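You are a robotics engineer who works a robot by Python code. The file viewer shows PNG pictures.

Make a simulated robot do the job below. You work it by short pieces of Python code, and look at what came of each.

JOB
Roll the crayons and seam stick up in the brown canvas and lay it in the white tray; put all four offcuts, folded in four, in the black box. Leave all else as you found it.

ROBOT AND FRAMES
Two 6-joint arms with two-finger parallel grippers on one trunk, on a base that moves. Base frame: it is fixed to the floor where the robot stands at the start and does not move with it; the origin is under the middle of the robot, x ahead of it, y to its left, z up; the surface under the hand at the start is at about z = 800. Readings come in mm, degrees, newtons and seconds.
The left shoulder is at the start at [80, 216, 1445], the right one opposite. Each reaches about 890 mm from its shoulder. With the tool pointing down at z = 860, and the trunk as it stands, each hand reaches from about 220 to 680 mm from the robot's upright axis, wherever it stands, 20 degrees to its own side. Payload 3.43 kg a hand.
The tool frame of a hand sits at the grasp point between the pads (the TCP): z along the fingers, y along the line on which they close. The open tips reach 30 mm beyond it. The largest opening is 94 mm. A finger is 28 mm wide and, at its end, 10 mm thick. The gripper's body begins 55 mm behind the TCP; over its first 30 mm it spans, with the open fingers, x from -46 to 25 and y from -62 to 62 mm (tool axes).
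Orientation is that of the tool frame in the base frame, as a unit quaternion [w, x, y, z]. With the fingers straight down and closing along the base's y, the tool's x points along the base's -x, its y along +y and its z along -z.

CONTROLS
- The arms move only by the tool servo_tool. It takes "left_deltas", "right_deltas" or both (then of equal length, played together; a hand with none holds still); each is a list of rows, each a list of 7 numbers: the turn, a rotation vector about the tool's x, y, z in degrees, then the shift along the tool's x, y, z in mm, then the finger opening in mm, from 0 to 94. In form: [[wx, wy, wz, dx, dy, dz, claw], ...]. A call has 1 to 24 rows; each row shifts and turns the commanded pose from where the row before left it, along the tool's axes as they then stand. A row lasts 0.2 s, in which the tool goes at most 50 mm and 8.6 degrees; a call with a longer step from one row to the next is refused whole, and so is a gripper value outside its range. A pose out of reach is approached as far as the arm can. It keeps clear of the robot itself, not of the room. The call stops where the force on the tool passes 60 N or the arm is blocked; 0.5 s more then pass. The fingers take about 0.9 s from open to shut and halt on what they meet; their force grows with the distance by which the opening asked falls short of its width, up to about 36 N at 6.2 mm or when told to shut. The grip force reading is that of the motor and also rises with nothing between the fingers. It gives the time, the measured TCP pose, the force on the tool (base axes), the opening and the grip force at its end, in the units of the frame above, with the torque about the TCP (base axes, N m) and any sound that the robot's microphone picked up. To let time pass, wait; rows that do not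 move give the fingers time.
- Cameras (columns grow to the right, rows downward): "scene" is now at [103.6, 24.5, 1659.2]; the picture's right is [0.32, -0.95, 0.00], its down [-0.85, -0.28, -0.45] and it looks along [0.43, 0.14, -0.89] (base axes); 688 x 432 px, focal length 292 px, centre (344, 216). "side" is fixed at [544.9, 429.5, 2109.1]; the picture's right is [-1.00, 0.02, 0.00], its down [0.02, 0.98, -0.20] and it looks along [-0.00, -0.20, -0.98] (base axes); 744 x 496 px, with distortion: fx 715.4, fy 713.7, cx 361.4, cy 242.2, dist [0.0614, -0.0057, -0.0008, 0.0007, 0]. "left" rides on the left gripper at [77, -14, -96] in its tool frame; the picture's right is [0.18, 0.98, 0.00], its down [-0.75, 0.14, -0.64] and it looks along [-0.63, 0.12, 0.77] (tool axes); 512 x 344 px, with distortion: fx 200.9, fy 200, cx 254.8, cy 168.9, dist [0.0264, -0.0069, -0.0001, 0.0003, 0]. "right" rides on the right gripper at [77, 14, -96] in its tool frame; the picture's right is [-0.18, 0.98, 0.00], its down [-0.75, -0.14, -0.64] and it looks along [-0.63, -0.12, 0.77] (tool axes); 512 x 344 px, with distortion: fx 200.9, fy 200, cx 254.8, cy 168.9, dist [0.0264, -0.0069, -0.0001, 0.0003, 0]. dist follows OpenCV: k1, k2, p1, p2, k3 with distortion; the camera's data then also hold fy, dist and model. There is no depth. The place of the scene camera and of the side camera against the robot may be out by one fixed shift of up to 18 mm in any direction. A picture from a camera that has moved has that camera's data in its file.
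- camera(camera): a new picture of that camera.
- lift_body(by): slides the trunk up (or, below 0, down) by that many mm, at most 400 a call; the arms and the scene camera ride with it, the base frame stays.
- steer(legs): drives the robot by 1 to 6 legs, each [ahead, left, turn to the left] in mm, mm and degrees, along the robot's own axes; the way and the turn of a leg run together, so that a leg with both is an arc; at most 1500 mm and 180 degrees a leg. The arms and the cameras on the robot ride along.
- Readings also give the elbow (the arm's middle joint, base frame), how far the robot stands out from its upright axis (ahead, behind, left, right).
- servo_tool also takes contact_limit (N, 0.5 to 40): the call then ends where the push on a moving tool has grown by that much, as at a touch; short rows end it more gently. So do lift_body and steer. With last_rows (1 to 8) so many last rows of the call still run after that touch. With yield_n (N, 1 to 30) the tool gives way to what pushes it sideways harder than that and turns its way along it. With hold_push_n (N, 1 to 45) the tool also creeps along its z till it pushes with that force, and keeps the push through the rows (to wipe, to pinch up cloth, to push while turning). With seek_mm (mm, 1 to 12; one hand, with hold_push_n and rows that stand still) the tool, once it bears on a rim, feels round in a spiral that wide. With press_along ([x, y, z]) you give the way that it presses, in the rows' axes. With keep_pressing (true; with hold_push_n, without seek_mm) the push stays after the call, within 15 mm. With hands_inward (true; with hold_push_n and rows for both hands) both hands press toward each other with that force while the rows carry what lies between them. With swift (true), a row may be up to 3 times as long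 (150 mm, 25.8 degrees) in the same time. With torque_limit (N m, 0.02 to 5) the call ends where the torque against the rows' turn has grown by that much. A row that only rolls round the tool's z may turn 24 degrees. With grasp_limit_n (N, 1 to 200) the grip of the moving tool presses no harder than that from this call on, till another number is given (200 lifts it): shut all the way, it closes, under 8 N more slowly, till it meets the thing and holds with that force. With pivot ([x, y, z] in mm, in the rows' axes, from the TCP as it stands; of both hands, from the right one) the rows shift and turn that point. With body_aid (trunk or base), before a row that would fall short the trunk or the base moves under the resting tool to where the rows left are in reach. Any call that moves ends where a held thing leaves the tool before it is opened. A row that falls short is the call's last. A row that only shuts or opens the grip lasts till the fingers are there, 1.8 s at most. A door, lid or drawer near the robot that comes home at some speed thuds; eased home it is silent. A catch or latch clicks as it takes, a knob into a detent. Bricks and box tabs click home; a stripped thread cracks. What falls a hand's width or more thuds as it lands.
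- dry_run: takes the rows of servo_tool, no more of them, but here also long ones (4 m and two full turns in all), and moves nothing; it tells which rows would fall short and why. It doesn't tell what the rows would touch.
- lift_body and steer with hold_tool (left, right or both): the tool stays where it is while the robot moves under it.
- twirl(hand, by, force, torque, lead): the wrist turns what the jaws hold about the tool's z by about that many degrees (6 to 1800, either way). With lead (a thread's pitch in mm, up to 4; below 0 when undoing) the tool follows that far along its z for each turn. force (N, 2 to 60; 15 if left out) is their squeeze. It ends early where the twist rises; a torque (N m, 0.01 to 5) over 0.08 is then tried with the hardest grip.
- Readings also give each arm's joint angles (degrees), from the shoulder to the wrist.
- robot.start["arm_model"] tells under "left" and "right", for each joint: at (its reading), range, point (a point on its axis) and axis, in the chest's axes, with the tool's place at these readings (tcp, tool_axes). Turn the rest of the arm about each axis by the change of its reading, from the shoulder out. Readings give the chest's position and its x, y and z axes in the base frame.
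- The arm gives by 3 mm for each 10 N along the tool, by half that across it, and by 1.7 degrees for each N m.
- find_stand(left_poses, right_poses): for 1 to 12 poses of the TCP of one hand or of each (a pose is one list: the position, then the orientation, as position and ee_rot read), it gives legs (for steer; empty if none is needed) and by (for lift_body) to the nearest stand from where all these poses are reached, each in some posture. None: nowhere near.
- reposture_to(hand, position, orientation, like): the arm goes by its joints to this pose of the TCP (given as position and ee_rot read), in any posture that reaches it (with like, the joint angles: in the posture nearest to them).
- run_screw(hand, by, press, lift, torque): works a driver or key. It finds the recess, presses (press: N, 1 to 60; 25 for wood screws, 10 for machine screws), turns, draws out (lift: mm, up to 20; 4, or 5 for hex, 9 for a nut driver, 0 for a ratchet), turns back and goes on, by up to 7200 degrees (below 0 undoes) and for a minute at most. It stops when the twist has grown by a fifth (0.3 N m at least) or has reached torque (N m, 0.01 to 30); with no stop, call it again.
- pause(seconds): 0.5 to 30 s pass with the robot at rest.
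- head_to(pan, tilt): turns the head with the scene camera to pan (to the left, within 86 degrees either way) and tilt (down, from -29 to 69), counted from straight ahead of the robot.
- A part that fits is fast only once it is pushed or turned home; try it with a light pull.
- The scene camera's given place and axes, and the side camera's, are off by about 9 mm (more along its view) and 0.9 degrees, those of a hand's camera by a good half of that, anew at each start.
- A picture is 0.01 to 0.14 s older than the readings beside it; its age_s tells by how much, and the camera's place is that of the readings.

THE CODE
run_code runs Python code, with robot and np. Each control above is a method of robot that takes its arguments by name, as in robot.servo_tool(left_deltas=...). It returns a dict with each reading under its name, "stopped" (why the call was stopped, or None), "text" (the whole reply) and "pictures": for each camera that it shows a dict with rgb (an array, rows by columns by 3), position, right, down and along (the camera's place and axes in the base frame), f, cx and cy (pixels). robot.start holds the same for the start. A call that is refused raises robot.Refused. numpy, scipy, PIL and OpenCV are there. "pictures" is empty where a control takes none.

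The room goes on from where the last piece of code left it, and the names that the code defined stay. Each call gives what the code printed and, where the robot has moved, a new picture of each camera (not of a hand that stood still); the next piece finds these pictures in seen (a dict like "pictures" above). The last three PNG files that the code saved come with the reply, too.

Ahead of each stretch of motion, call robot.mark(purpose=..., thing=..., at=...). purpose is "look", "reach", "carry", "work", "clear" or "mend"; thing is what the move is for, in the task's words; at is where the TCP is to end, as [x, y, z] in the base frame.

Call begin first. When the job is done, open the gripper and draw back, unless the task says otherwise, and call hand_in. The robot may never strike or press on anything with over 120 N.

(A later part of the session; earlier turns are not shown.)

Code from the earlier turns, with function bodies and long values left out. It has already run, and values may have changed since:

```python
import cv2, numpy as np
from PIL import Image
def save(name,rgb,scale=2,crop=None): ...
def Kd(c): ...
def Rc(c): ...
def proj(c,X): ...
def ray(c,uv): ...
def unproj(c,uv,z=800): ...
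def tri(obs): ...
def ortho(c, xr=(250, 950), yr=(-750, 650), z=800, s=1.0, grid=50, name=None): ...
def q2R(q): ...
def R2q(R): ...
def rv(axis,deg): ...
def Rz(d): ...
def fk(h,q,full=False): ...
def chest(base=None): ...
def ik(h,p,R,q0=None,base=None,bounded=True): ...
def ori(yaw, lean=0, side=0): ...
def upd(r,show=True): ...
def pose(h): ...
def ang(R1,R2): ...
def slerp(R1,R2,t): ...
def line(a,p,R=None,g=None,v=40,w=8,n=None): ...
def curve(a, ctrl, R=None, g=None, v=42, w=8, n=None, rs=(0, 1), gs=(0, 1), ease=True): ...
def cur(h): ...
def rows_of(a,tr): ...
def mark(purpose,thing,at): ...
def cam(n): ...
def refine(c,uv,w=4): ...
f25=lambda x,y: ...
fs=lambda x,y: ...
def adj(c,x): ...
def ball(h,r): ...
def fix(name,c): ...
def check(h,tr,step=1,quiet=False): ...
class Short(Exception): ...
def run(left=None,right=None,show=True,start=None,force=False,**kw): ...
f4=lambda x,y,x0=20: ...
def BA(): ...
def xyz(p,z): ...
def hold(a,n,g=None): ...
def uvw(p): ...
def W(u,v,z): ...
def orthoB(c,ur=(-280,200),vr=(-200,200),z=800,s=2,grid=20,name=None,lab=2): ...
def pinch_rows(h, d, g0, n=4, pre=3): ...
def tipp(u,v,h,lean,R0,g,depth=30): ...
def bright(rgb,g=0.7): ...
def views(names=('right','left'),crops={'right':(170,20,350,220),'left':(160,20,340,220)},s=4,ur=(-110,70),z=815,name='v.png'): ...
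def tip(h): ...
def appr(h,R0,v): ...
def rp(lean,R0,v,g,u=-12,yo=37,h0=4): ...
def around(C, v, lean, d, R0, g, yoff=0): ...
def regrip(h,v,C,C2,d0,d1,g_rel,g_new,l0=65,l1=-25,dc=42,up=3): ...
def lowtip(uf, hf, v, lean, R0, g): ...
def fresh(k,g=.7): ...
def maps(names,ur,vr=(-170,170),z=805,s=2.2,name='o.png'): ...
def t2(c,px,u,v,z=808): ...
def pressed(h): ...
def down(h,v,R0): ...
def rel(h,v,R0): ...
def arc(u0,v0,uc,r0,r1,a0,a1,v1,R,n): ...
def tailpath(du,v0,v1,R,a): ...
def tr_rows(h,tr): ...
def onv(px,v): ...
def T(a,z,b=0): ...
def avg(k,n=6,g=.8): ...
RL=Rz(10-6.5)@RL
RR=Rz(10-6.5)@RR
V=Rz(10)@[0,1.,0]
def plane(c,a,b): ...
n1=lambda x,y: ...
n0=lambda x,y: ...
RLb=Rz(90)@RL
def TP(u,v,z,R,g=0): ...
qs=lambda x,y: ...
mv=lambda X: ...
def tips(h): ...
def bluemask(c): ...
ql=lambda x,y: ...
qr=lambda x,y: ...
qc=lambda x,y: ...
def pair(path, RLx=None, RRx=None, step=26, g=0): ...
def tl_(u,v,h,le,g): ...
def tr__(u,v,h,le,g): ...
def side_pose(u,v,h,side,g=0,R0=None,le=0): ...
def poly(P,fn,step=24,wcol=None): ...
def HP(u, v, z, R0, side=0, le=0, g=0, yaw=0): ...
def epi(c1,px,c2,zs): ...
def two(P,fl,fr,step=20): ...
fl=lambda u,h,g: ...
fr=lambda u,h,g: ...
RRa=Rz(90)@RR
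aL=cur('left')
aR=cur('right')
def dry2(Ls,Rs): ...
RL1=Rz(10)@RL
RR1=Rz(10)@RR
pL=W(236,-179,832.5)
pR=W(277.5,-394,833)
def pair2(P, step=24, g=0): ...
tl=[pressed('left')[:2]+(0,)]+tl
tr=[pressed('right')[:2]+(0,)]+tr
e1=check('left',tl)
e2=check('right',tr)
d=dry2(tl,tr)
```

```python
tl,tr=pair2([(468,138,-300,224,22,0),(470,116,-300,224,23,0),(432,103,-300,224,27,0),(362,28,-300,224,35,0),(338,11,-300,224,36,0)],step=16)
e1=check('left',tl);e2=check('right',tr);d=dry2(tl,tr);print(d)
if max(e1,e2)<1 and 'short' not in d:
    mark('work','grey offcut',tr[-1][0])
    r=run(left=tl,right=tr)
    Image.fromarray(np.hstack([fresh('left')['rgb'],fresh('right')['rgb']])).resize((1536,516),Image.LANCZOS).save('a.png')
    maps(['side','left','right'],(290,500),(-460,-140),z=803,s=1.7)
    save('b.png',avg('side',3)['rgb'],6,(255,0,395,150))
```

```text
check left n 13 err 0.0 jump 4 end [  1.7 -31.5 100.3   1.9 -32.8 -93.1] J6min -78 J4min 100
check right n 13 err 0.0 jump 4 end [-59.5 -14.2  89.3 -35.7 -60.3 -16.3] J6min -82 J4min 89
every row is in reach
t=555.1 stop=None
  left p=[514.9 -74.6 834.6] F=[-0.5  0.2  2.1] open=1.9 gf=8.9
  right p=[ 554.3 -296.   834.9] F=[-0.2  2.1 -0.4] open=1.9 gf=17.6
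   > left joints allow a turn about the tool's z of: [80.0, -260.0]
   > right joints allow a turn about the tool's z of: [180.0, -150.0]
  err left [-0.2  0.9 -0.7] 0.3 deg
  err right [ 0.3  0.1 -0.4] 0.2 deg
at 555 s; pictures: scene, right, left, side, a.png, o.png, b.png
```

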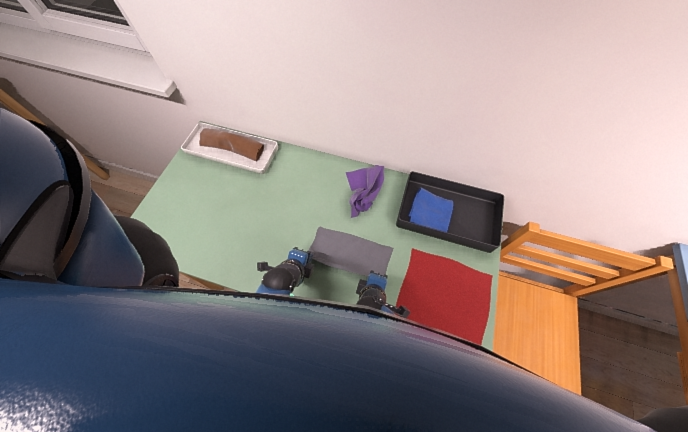

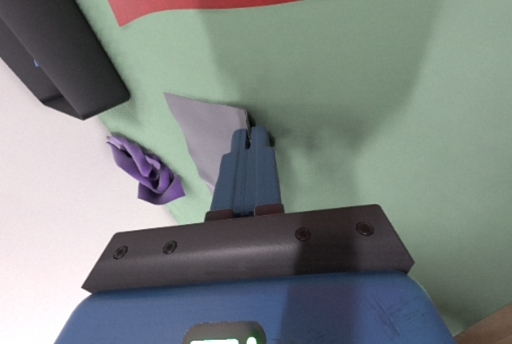

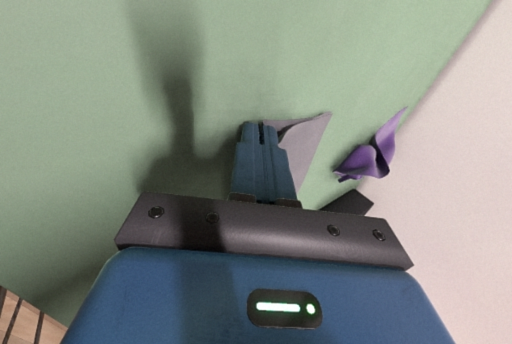

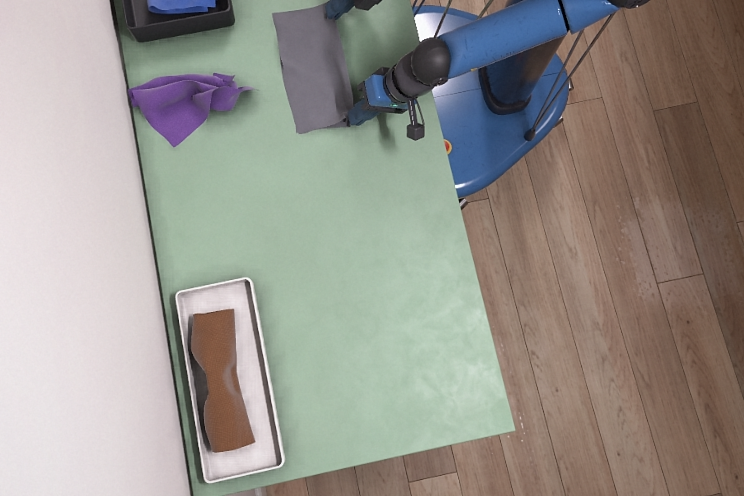

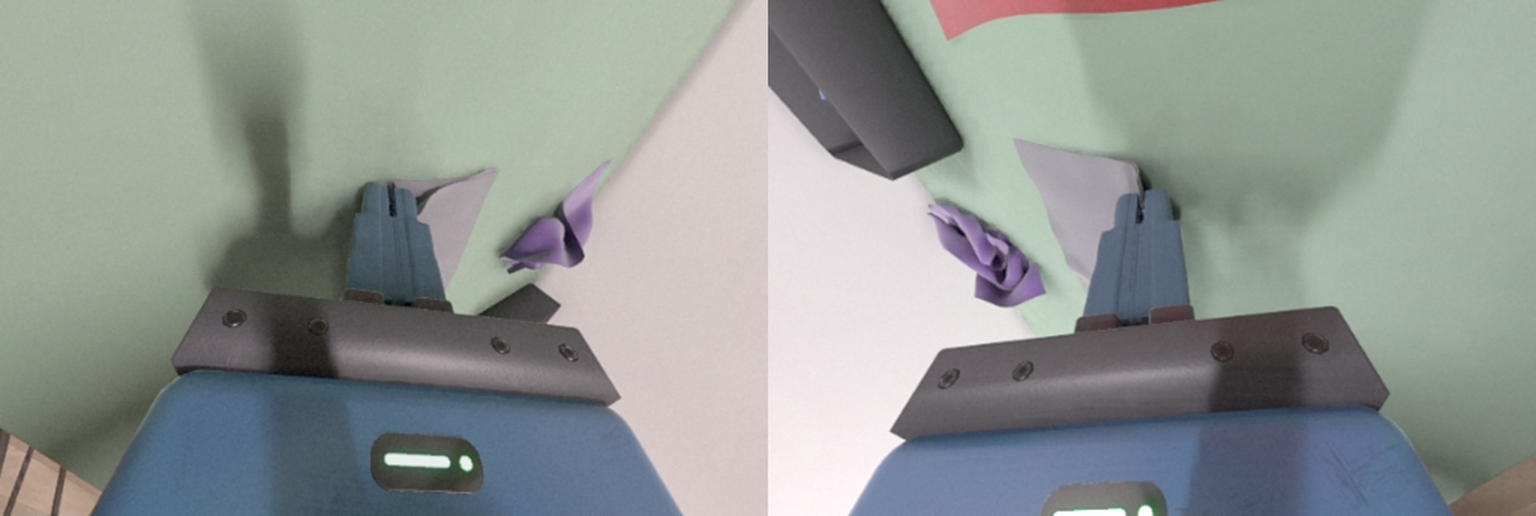

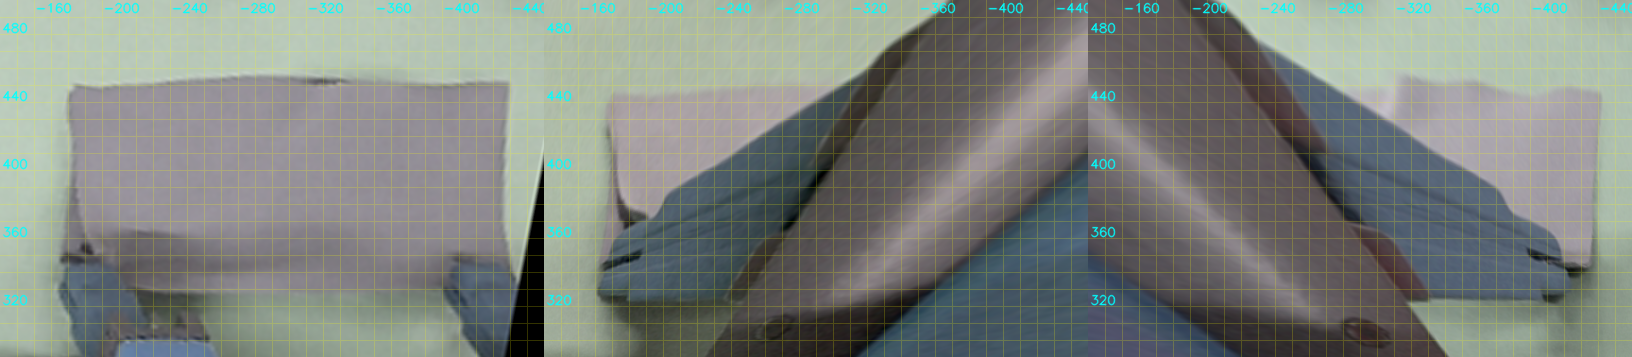

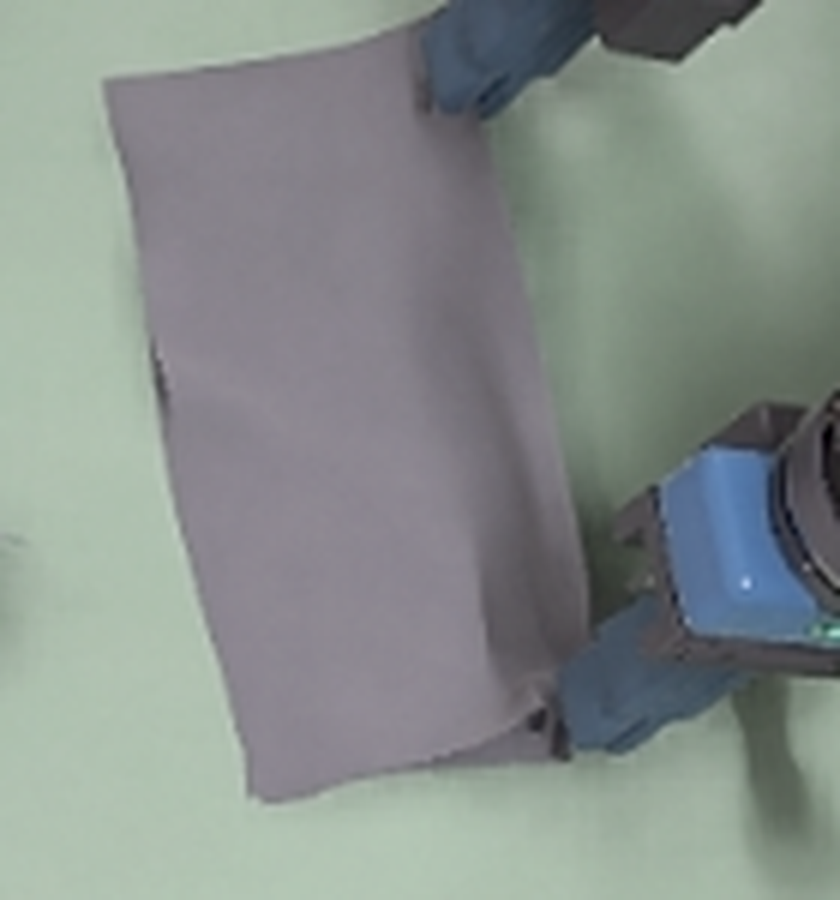

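```python
aL=cur('left');aR=cur('right')
tl=hold(aL,4,17);tr=hold(aR,4,17)
tl3,tr3=pair2([(338,11,-300,224,36,0),(324,28,-300,224,33,0),(322,50,-300,224,22,0)],step=16,g=17)
tl+=tl3;tr+=tr3
eL=HP(338,-301,822,RLb,0,0,40);eR=HP(470,-425,865,RRa,0,0,60)
tl+=curve(tl[-1],[W(330,-250,885),W(338,-301,880),eL[0]],eL[1],40,n=13)
tr+=curve(tr[-1],[W(360,-450,905),eR[0]],eR[1],60,n=13)
e1=check('left',tl);e2=check('right',tr);d=dry2(tl,tr);print(d,len(tl))
if max(e1,e2)<1 and 'short' not in d:
    mark('reach','grey offcut',eL[0])
    r=run(left=tl,right=tr)
    Image.fromarray(np.hstack([fresh('left')['rgb'],fresh('right')['rgb']])).resize((1536,516),Image.LANCZOS).save('a.png')
    maps(['side','left','right'],(290,500),(-460,-140),z=803,s=1.7)
```

```text
check left n 20 err 0.0 jump 13 end [-22.7 -10.5  96.6   0.  -86.1  22.5] J6min -86 J4min 97
check right n 20 err 0.0 jump 11 end [ -26.6   13.9   76.3   -0.   -90.2 -153.3] J6min -90 J4min 76
every row is in reach 20
t=560.2 stop=None
  left p=[ 553.2 -184.   851.5] F=[-0.5 -0.6  0. ] open=40.9 gf=0.1
  right p=[ 703.5 -283.1  895.1] F=[-0.4  1.3  0.7] open=59.9 gf=0.0
   > left joints allow a turn about the tool's z of: [190.0, -150.0]
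   > right joints allow a turn about the tool's z of: [320.0, -20.0]
  err left [ 1.1 -0.3 -0.5] 0.5 deg
  err right [-0.2 -0.2  0.1] 0.1 deg
at 560 s; pictures: scene, right, left, side, a.png, o.png
```

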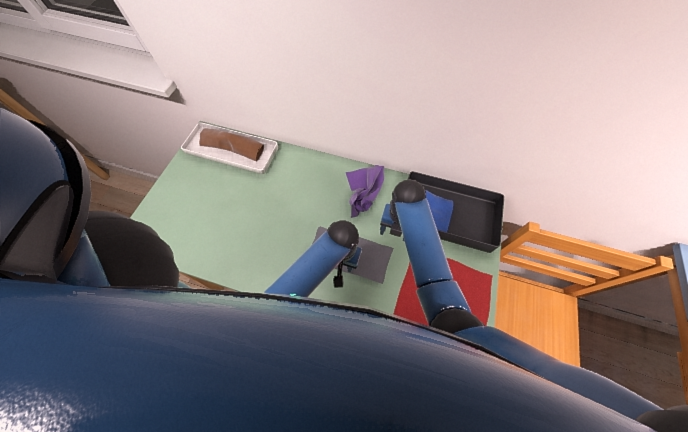

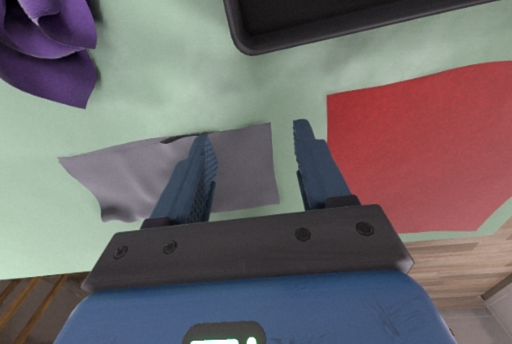

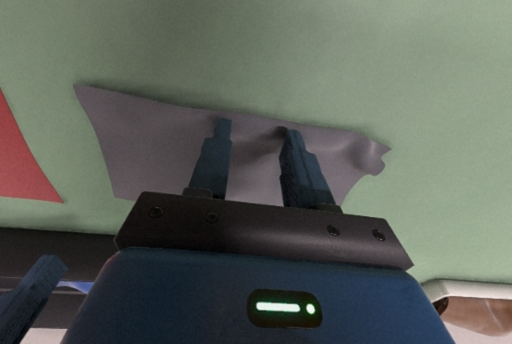

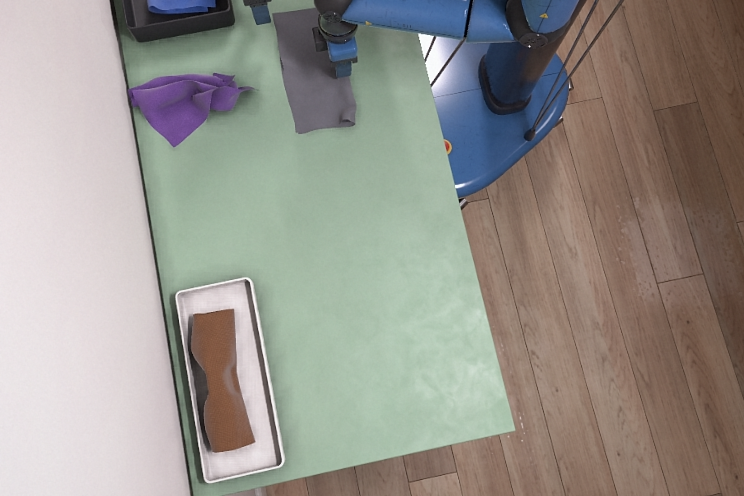

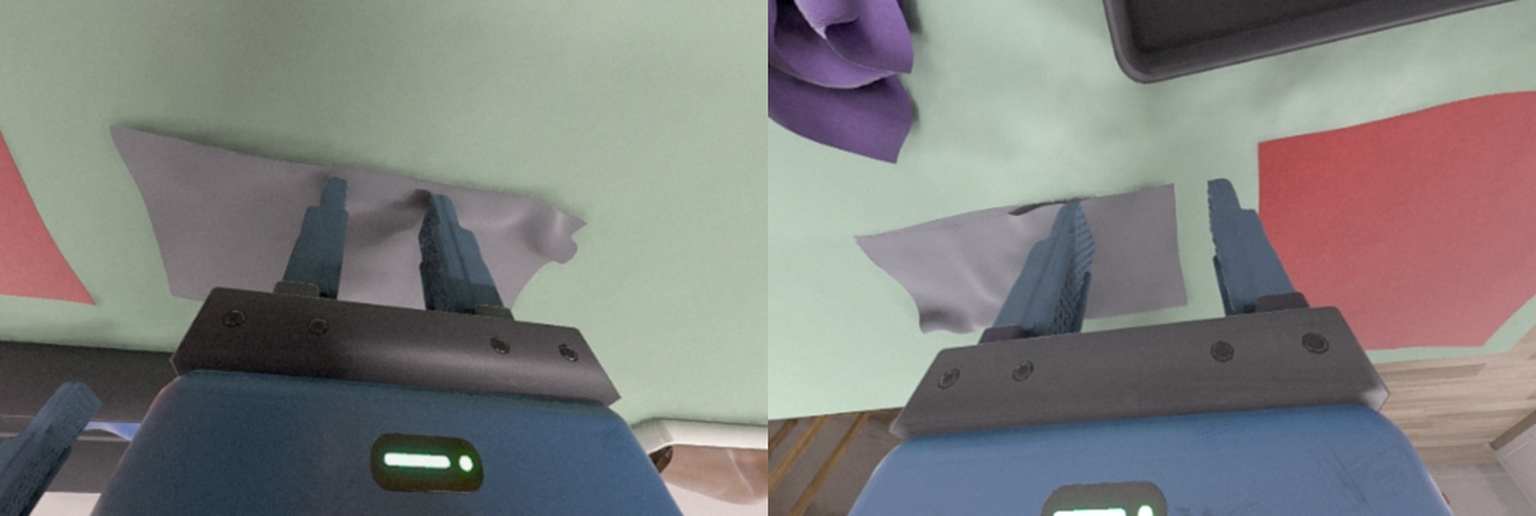

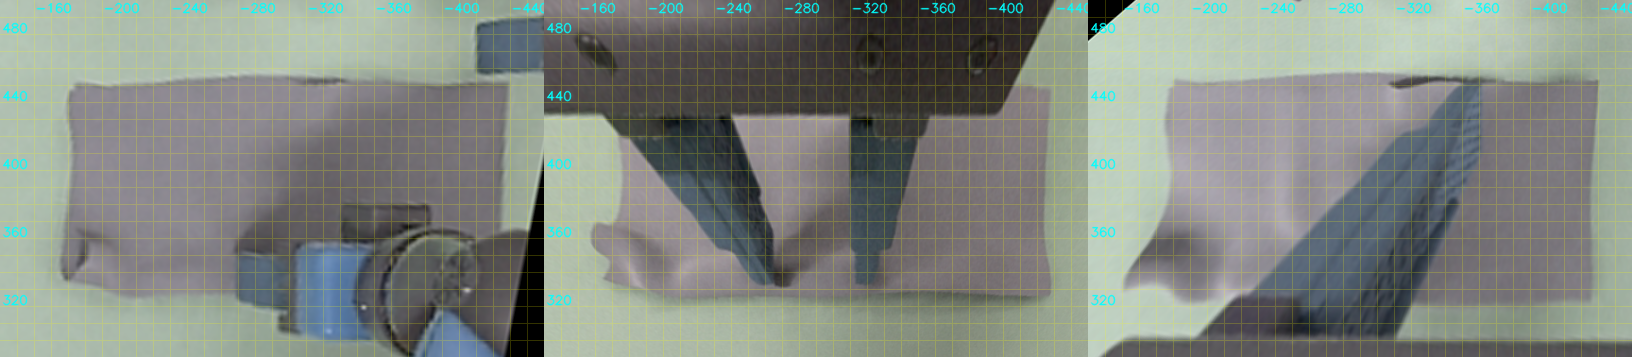

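```python
pL=W(339,-301.5,833)
mark('reach','grey offcut',pL)
run(left=line(cur('left'),pL,RLb,41,n=2),show=False)
mark('work','grey offcut',pL)
r=run(left=pinch_rows('left',[0,0,0],41,n=3),hold_push_n=6)
save('a.png',avg('left',2)['rgb'],2)
t=[HP(339,-301.5,812,RLb,0,0,0),HP(339,-301.5,826,RLb,0,3,0),HP(340,-301.5,840,RLb,0,7,0),HP(341,-301.5,850,RLb,0,10,0)]
mark('work','grey offcut',t[-1][0])
r=run(left=t,start={'left':pressed('left')})
Image.fromarray(np.hstack([fresh('left')['rgb'],fresh('right')['rgb']])).resize((1536,516),Image.LANCZOS).save('b.png')
maps(['side','right'],(290,500),(-460,-140),z=803,s=2.2)
```

```text
t=564.6 stop=None
  left p=[ 553.1 -184.6  833.4] F=[-1.2  1.2  6.1] open=7.8 gf=16.4
  right p=[ 703.5 -283.1  895.1] F=[-0.1  1.2  0.8] open=59.9 gf=0.1
   > left joints allow a turn about the tool's z of: [190.0, -150.0]
  err left [ 0.3 -0.5  0.3] 0.4 deg
t=566.0 stop=None
  left p=[ 550.1 -183.4  879.4] F=[-1.6 -0.4  1.8] open=2.7 gf=36.1
  right p=[ 704.  -282.9  894.9] F=[ 1.3  0.3 -0.1] open=59.9 gf=0.0
   > left joints allow a turn about the tool's z of: [190.0, -140.0]
  err left [ 0.1  1.2 -0.1] 0.7 deg
at 566 s; pictures: scene, left, side, a.png, b.png, o.png
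```

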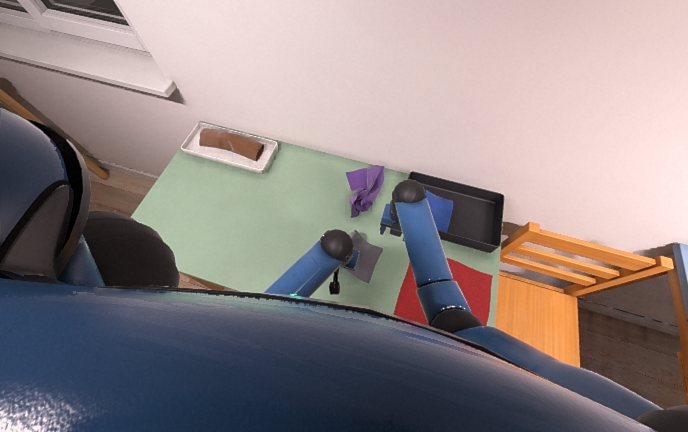

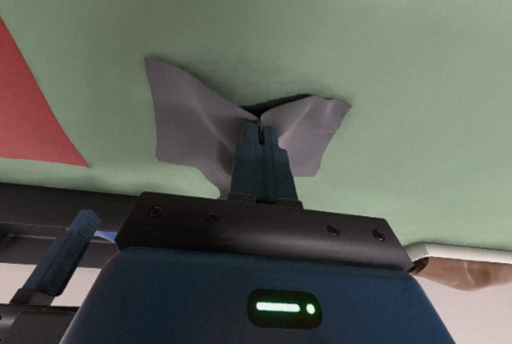

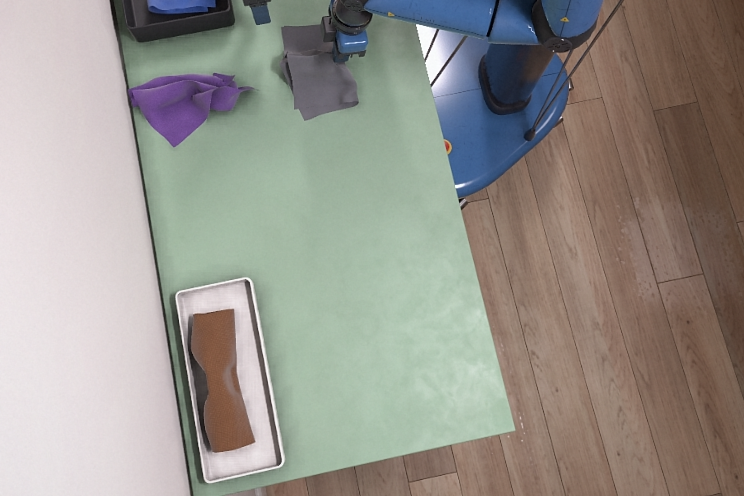

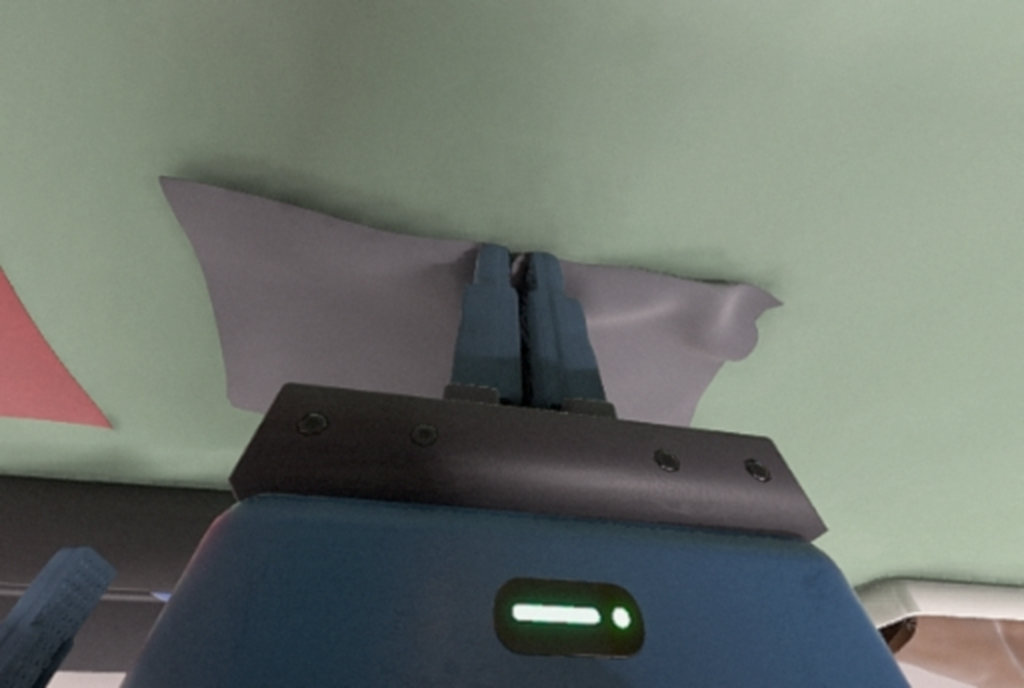

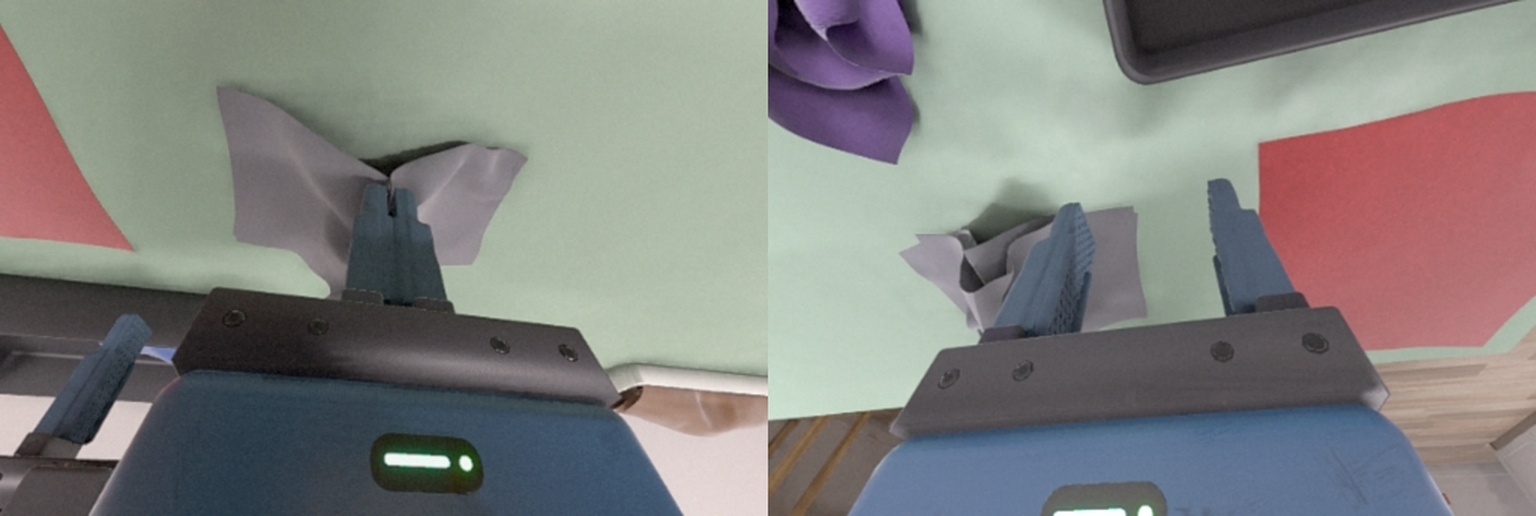

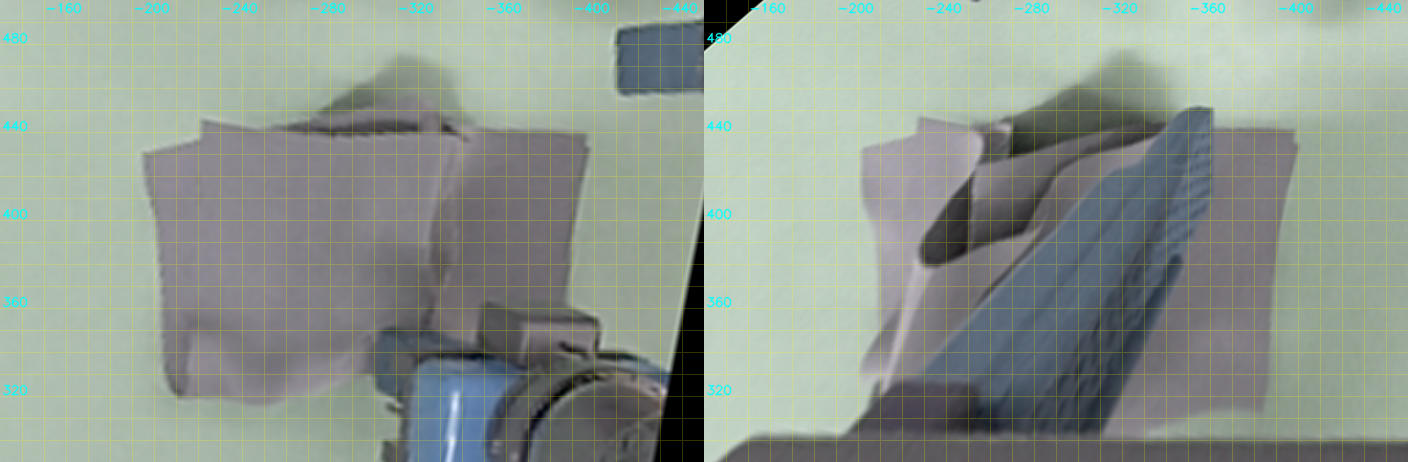

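```python
cs={k:avg(k,5) for k in ['side','right','left']}
save('a.png',cs['right']['rgb'],6,(75,105,265,235))
save('b.png',cs['side']['rgb'],9,(265,10,375,130))
save('c.png',cs['left']['rgb'],4.5,(130,45,370,215))
```

```text
at 566 s; pictures: a.png, b.png, c.png
```

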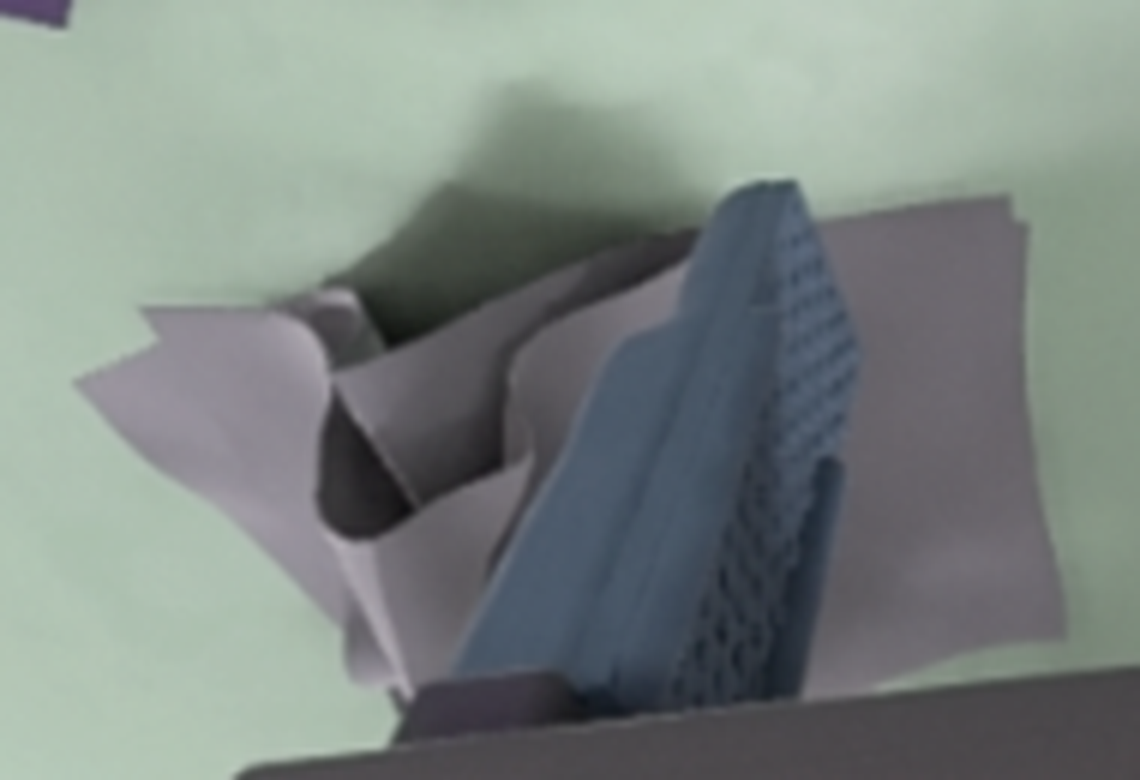

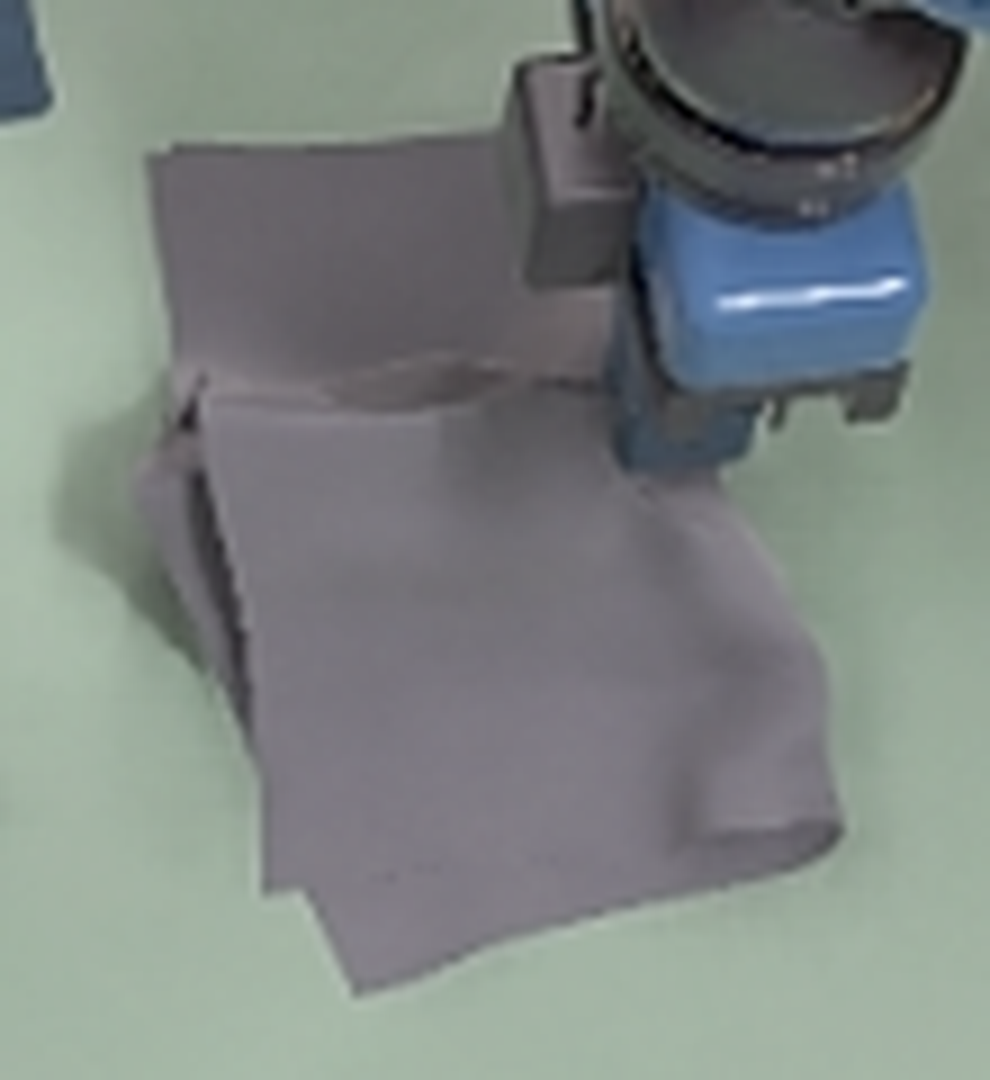

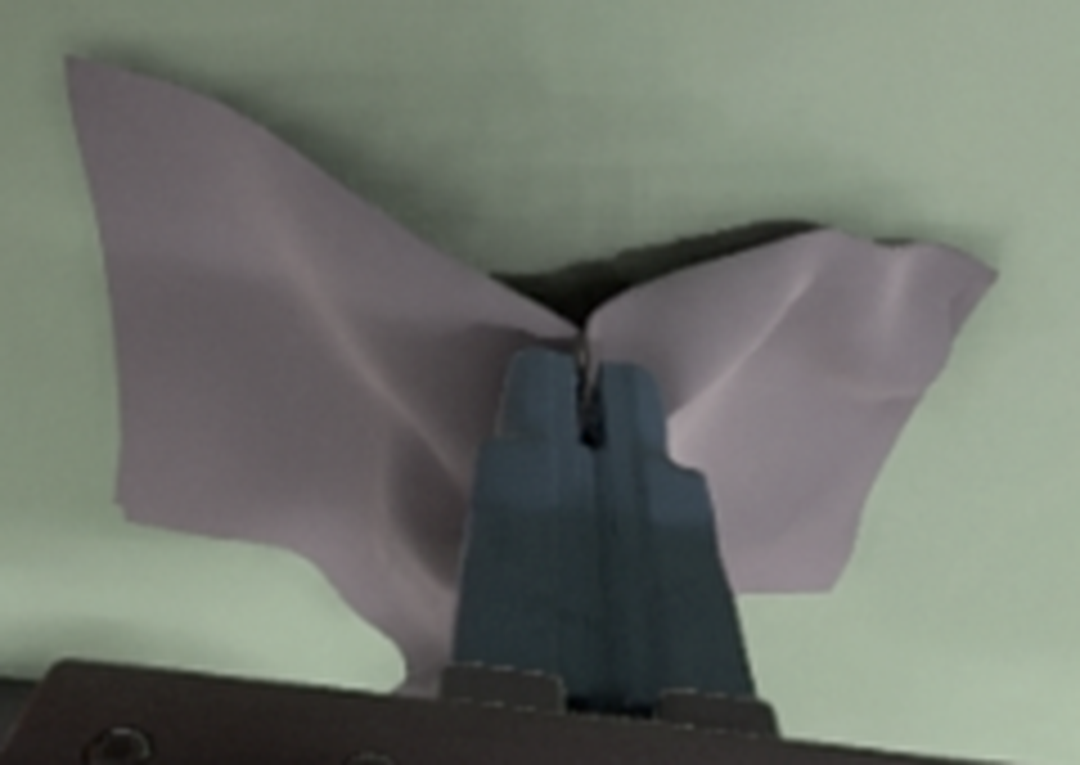

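```python
for nm,obs in [('top',[('side',(287.2,54)),('right',(135,195))]),('bot',[('side',(281,63)),('right',(130,167.5))]),('top2',[('side',(287,51.5)),('right',(163,181))]),('fold',[('side',(288,84)),('right',(130,153.5))])]:
    X,e=tri([(cs[k],np.array(px,float)) for k,px in obs]);print(nm,uvw(X)[0],e)
print(tip('left'))
```

```text
top [ 437.4 -312.9  870. ] [array([-0.3,  0.3]), array([0.7, 0.6])]
bot [ 452.9 -307.5  849.1] [array([-0.6,  0.5]), array([1.2, 1.1])]
top2 [ 435.1 -329.2  850.4] [array([ 0.5, -0.5]), array([-1.1, -1. ])]
fold [ 446.7 -281.8  809.7] [array([ 0., -0.]), array([-0.1, -0.1])]
[ 340.9 -300.4   49.8]
at 566 s; pictures: none, as the robot has not moved
```

```python
aL=cur('left');aR=cur('right')
eL=HP(342,-301.5,884,RLb,0,16,0);eR=HP(452,-308,925,RRa,0,0,56)
tl=curve(aL,[eL[0]],eL[1],0,n=4)
tr=curve(aR,[W(470,-420,965),W(460,-340,965),eR[0]],eR[1],56,n=7)
tl+=hold(tl[-1],3)
e1=check('left',tl);e2=check('right',tr);d=dry2(tl,tr);print(d,len(tl))
if max(e1,e2)<1 and 'short' not in d:
    mark('reach','grey offcut',eR[0])
    r=run(left=tl,right=tr)
    cs={k:avg(k,4) for k in ['side','right','left']}
    save('a.png',cs['right']['rgb'],4,(130,50,400,235))
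    save('b.png',cs['side']['rgb'],8,(255,0,385,130))
    save('c.png',cs['left']['rgb'],4.5,(130,25,370,215))
```

```text
check left n 7 err 0.0 jump 2 end [-28.7 -20.1 114.   -7.7 -79.7  29. ] J6min -81 J4min 108
check right n 7 err 0.0 jump 3 end [ -39.9   22.    75.2   -0.   -97.3 -140. ] J6min -100 J4min 75
every row is in reach 7
t=568.1 stop=None
  left p=[ 547.7 -185.1  912.4] F=[-1.1  0.   0.5] open=2.7 gf=36.0
  right p=[ 664.6 -170.8  954.8] F=[-0.2  0.4 -0.8] open=56.8 gf=0.0
   > left joints allow a turn about the tool's z of: [200.0, -140.0]
   > right joints allow a turn about the tool's z of: [310.0, -30.0]
  err left [-0.3 -0.1 -0.4] 0.4 deg
  err right [-1.   0.  -0.2] 0.2 deg
at 568 s; pictures: scene, right, left, side, a.png, b.png, c.png
```

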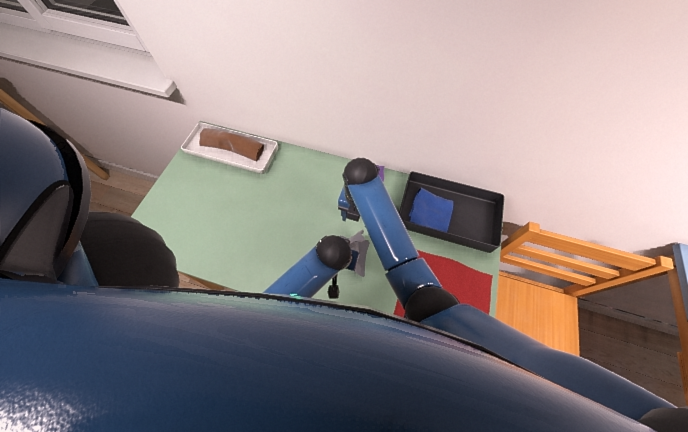

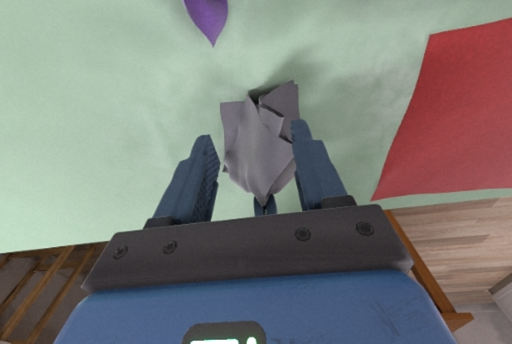

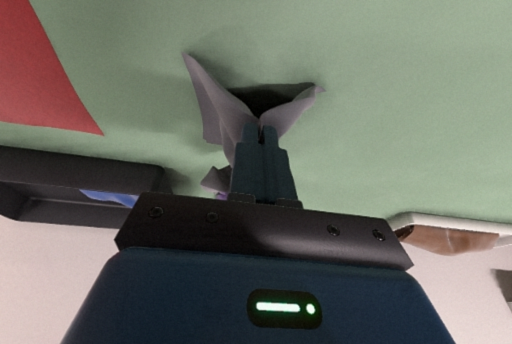

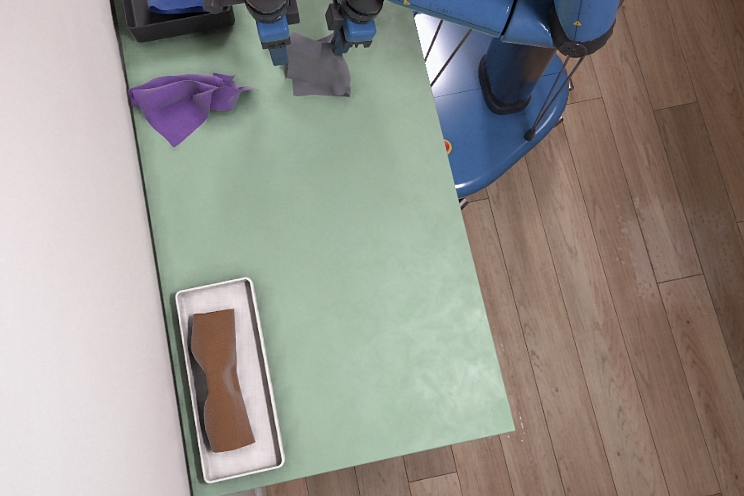

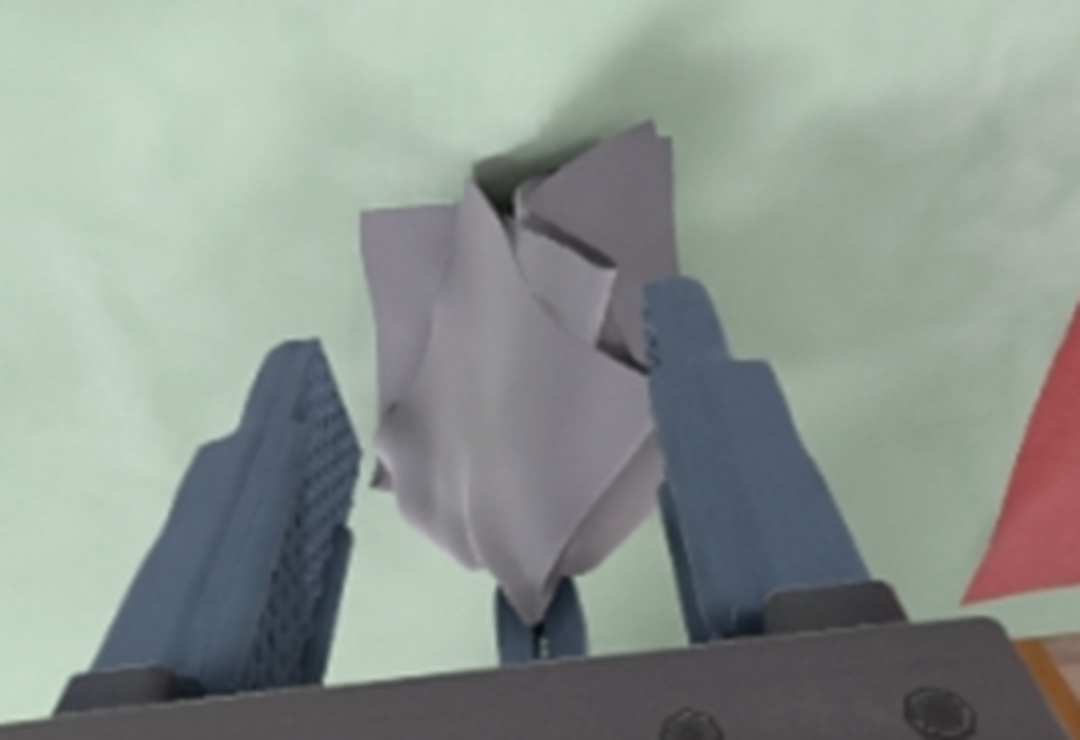

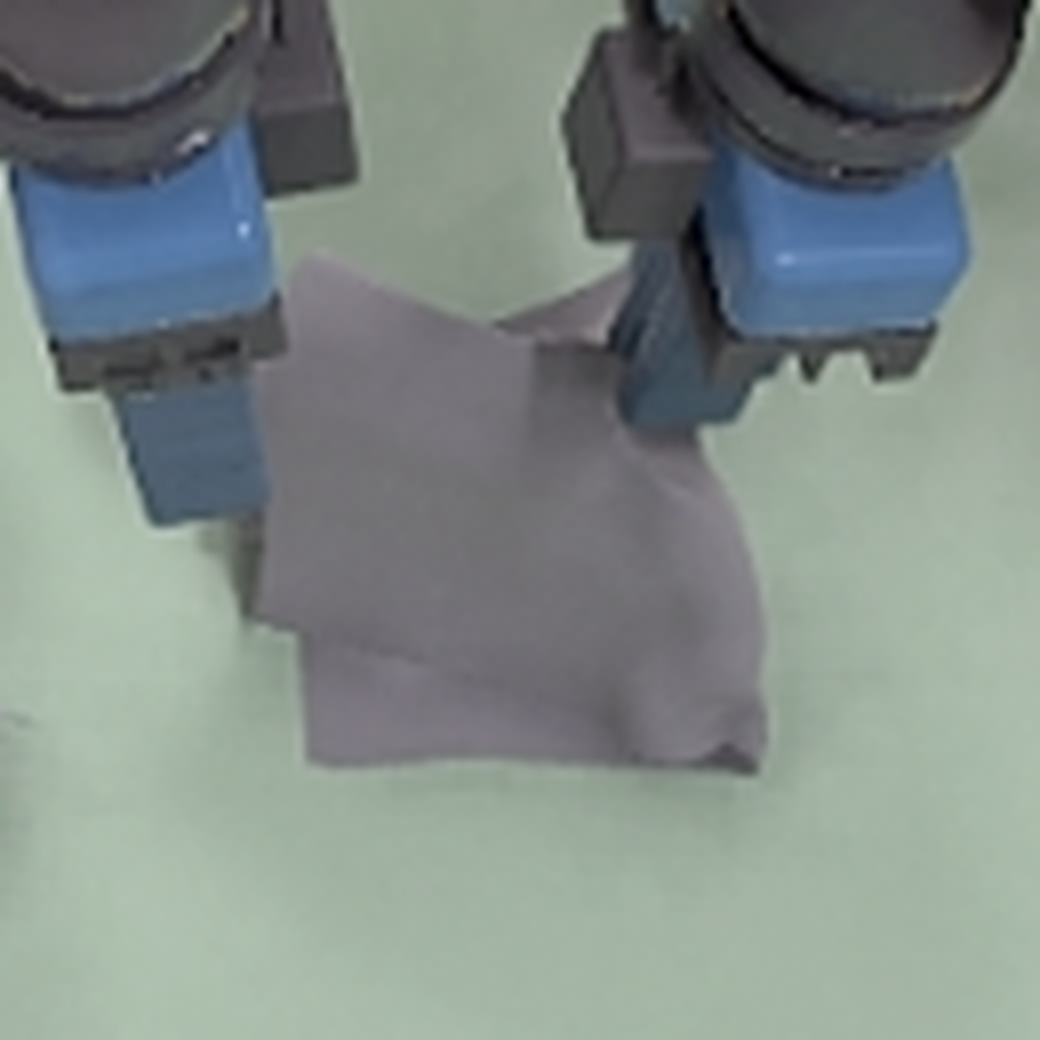

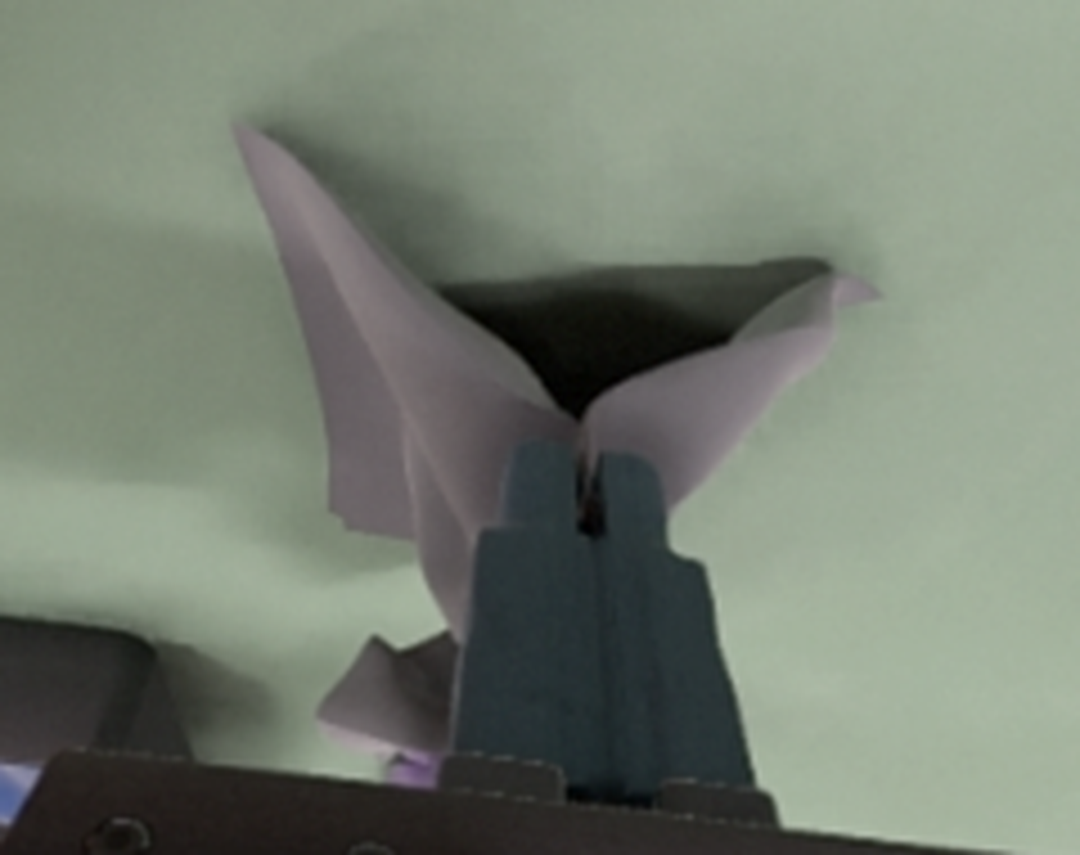

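```python
A=tips('left')[0]+np.array([0,0,15])
res={}
for nm,obs in [('TL',[('side',(287,77.3)),('right',(248.3,94))]),('BL',[('side',(293.7,95.5)),('right',(220.3,103))]),('TR',[('right',(293.3,80)),('left',(207,143))]),('BR',[('right',(298,84.3)),('left',(203.3,139))]),
   ('inner',[('right',(284,117)),('left',(200.5,184))]),('inner2',[('right',(284,117)),('left',(213,166))]),('top',[('side',(294,32)),('right',(294,145))]),('top',[('side',(294,32)),('left',(200.5,184))]),('CL',[('side',(350,97)),('left',(326,90.5))]),('CR',[('left',(182.5,52)),('side',(336,24))])]:
    X,e=tri([(cs[k],np.array(px,float)) for k,px in obs]);print(nm,uvw(X)[0],e,np.linalg.norm(X-A).round())
```

```text
TL [ 445.7 -300.4  800.7] [array([ 0.2, -0.2]), array([-0.4, -0.4])] 143.0
BL [ 439.8 -262.   797.1] [array([ 0.2, -0.2]), array([-0.3, -0.4])] 147.0
TR [ 451.6 -355.9  801.4] [array([-0.7,  0.1]), array([-0.6, -0. ])] 156.0
BR [ 445.3 -361.1  800.5] [array([-0.7,  0.1]), array([-0.6, -0. ])] 155.0
inner [ 441.1 -343.5  873.6] [array([ 7.1, -0.4]), array([5.8, 0.4])] 111.0
inner2 [ 431.6 -338.6  852.4] [array([ 0.4, -0. ]), array([0.4, 0. ])] 108.0
top [ 416.9 -343.8  887.8] [array([-0.2,  0.7]), array([1.1, 0.7])] 87.0
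top [ 416.3 -346.3  887. ] [array([-0.1, -0.4]), array([ 0.6, -0.2])] 88.0
CL [ 334.1 -233.7  806.7] [array([-0.4, -0.2]), array([ 0.9, -0.7])] 114.0
CR [ 328.6 -380.   809.7] [array([-7.4,  2.9]), array([1.7, 3.2])] 119.0
at 568 s; pictures: none, as the robot has not moved
```

```python
aR=cur('right')
eR=HP(419,-269,805,Rz(-12)@RRa,6,-8,0)
m=HP(440,-262,880,Rz(-8)@RRa,4,-6,0)
tr=curve(aR,[W(456,-275,955),m[0]],m[1],0,n=5)
tr+=curve(tr[-1],[eR[0]],eR[1],0,n=4)
e2=check('right',tr);d=robot.dry_run(right_deltas=rows_of(aR,tr))['text'];print(d)
if e2<1 and 'short' not in d:
    mark('mend','grey offcut',eR[0])
    r=run(right=tr)
    cs={k:avg(k,3) for k in ['side','right','left']}
    save('a.png',cs['right']['rgb'],3,(130,30,460,235))
    save('b.png',cs['side']['rgb'],8,(255,0,385,130))
```

```text
check right n 9 err 6.3 jump 18 end [ -45.1   44.3   12.5    1.6  -65.5 -123.1] J6min -97 J4min 12
right hand would fall short: row 9 (row 9: the arm is stretched; short by 13.0 mm and 1.0 degrees; the last pose is in reach with the trunk moved by -100.0 mm; with body_aid the robot looks for a place from which the rows are in reach)
at 568 s; pictures: scene, side
```

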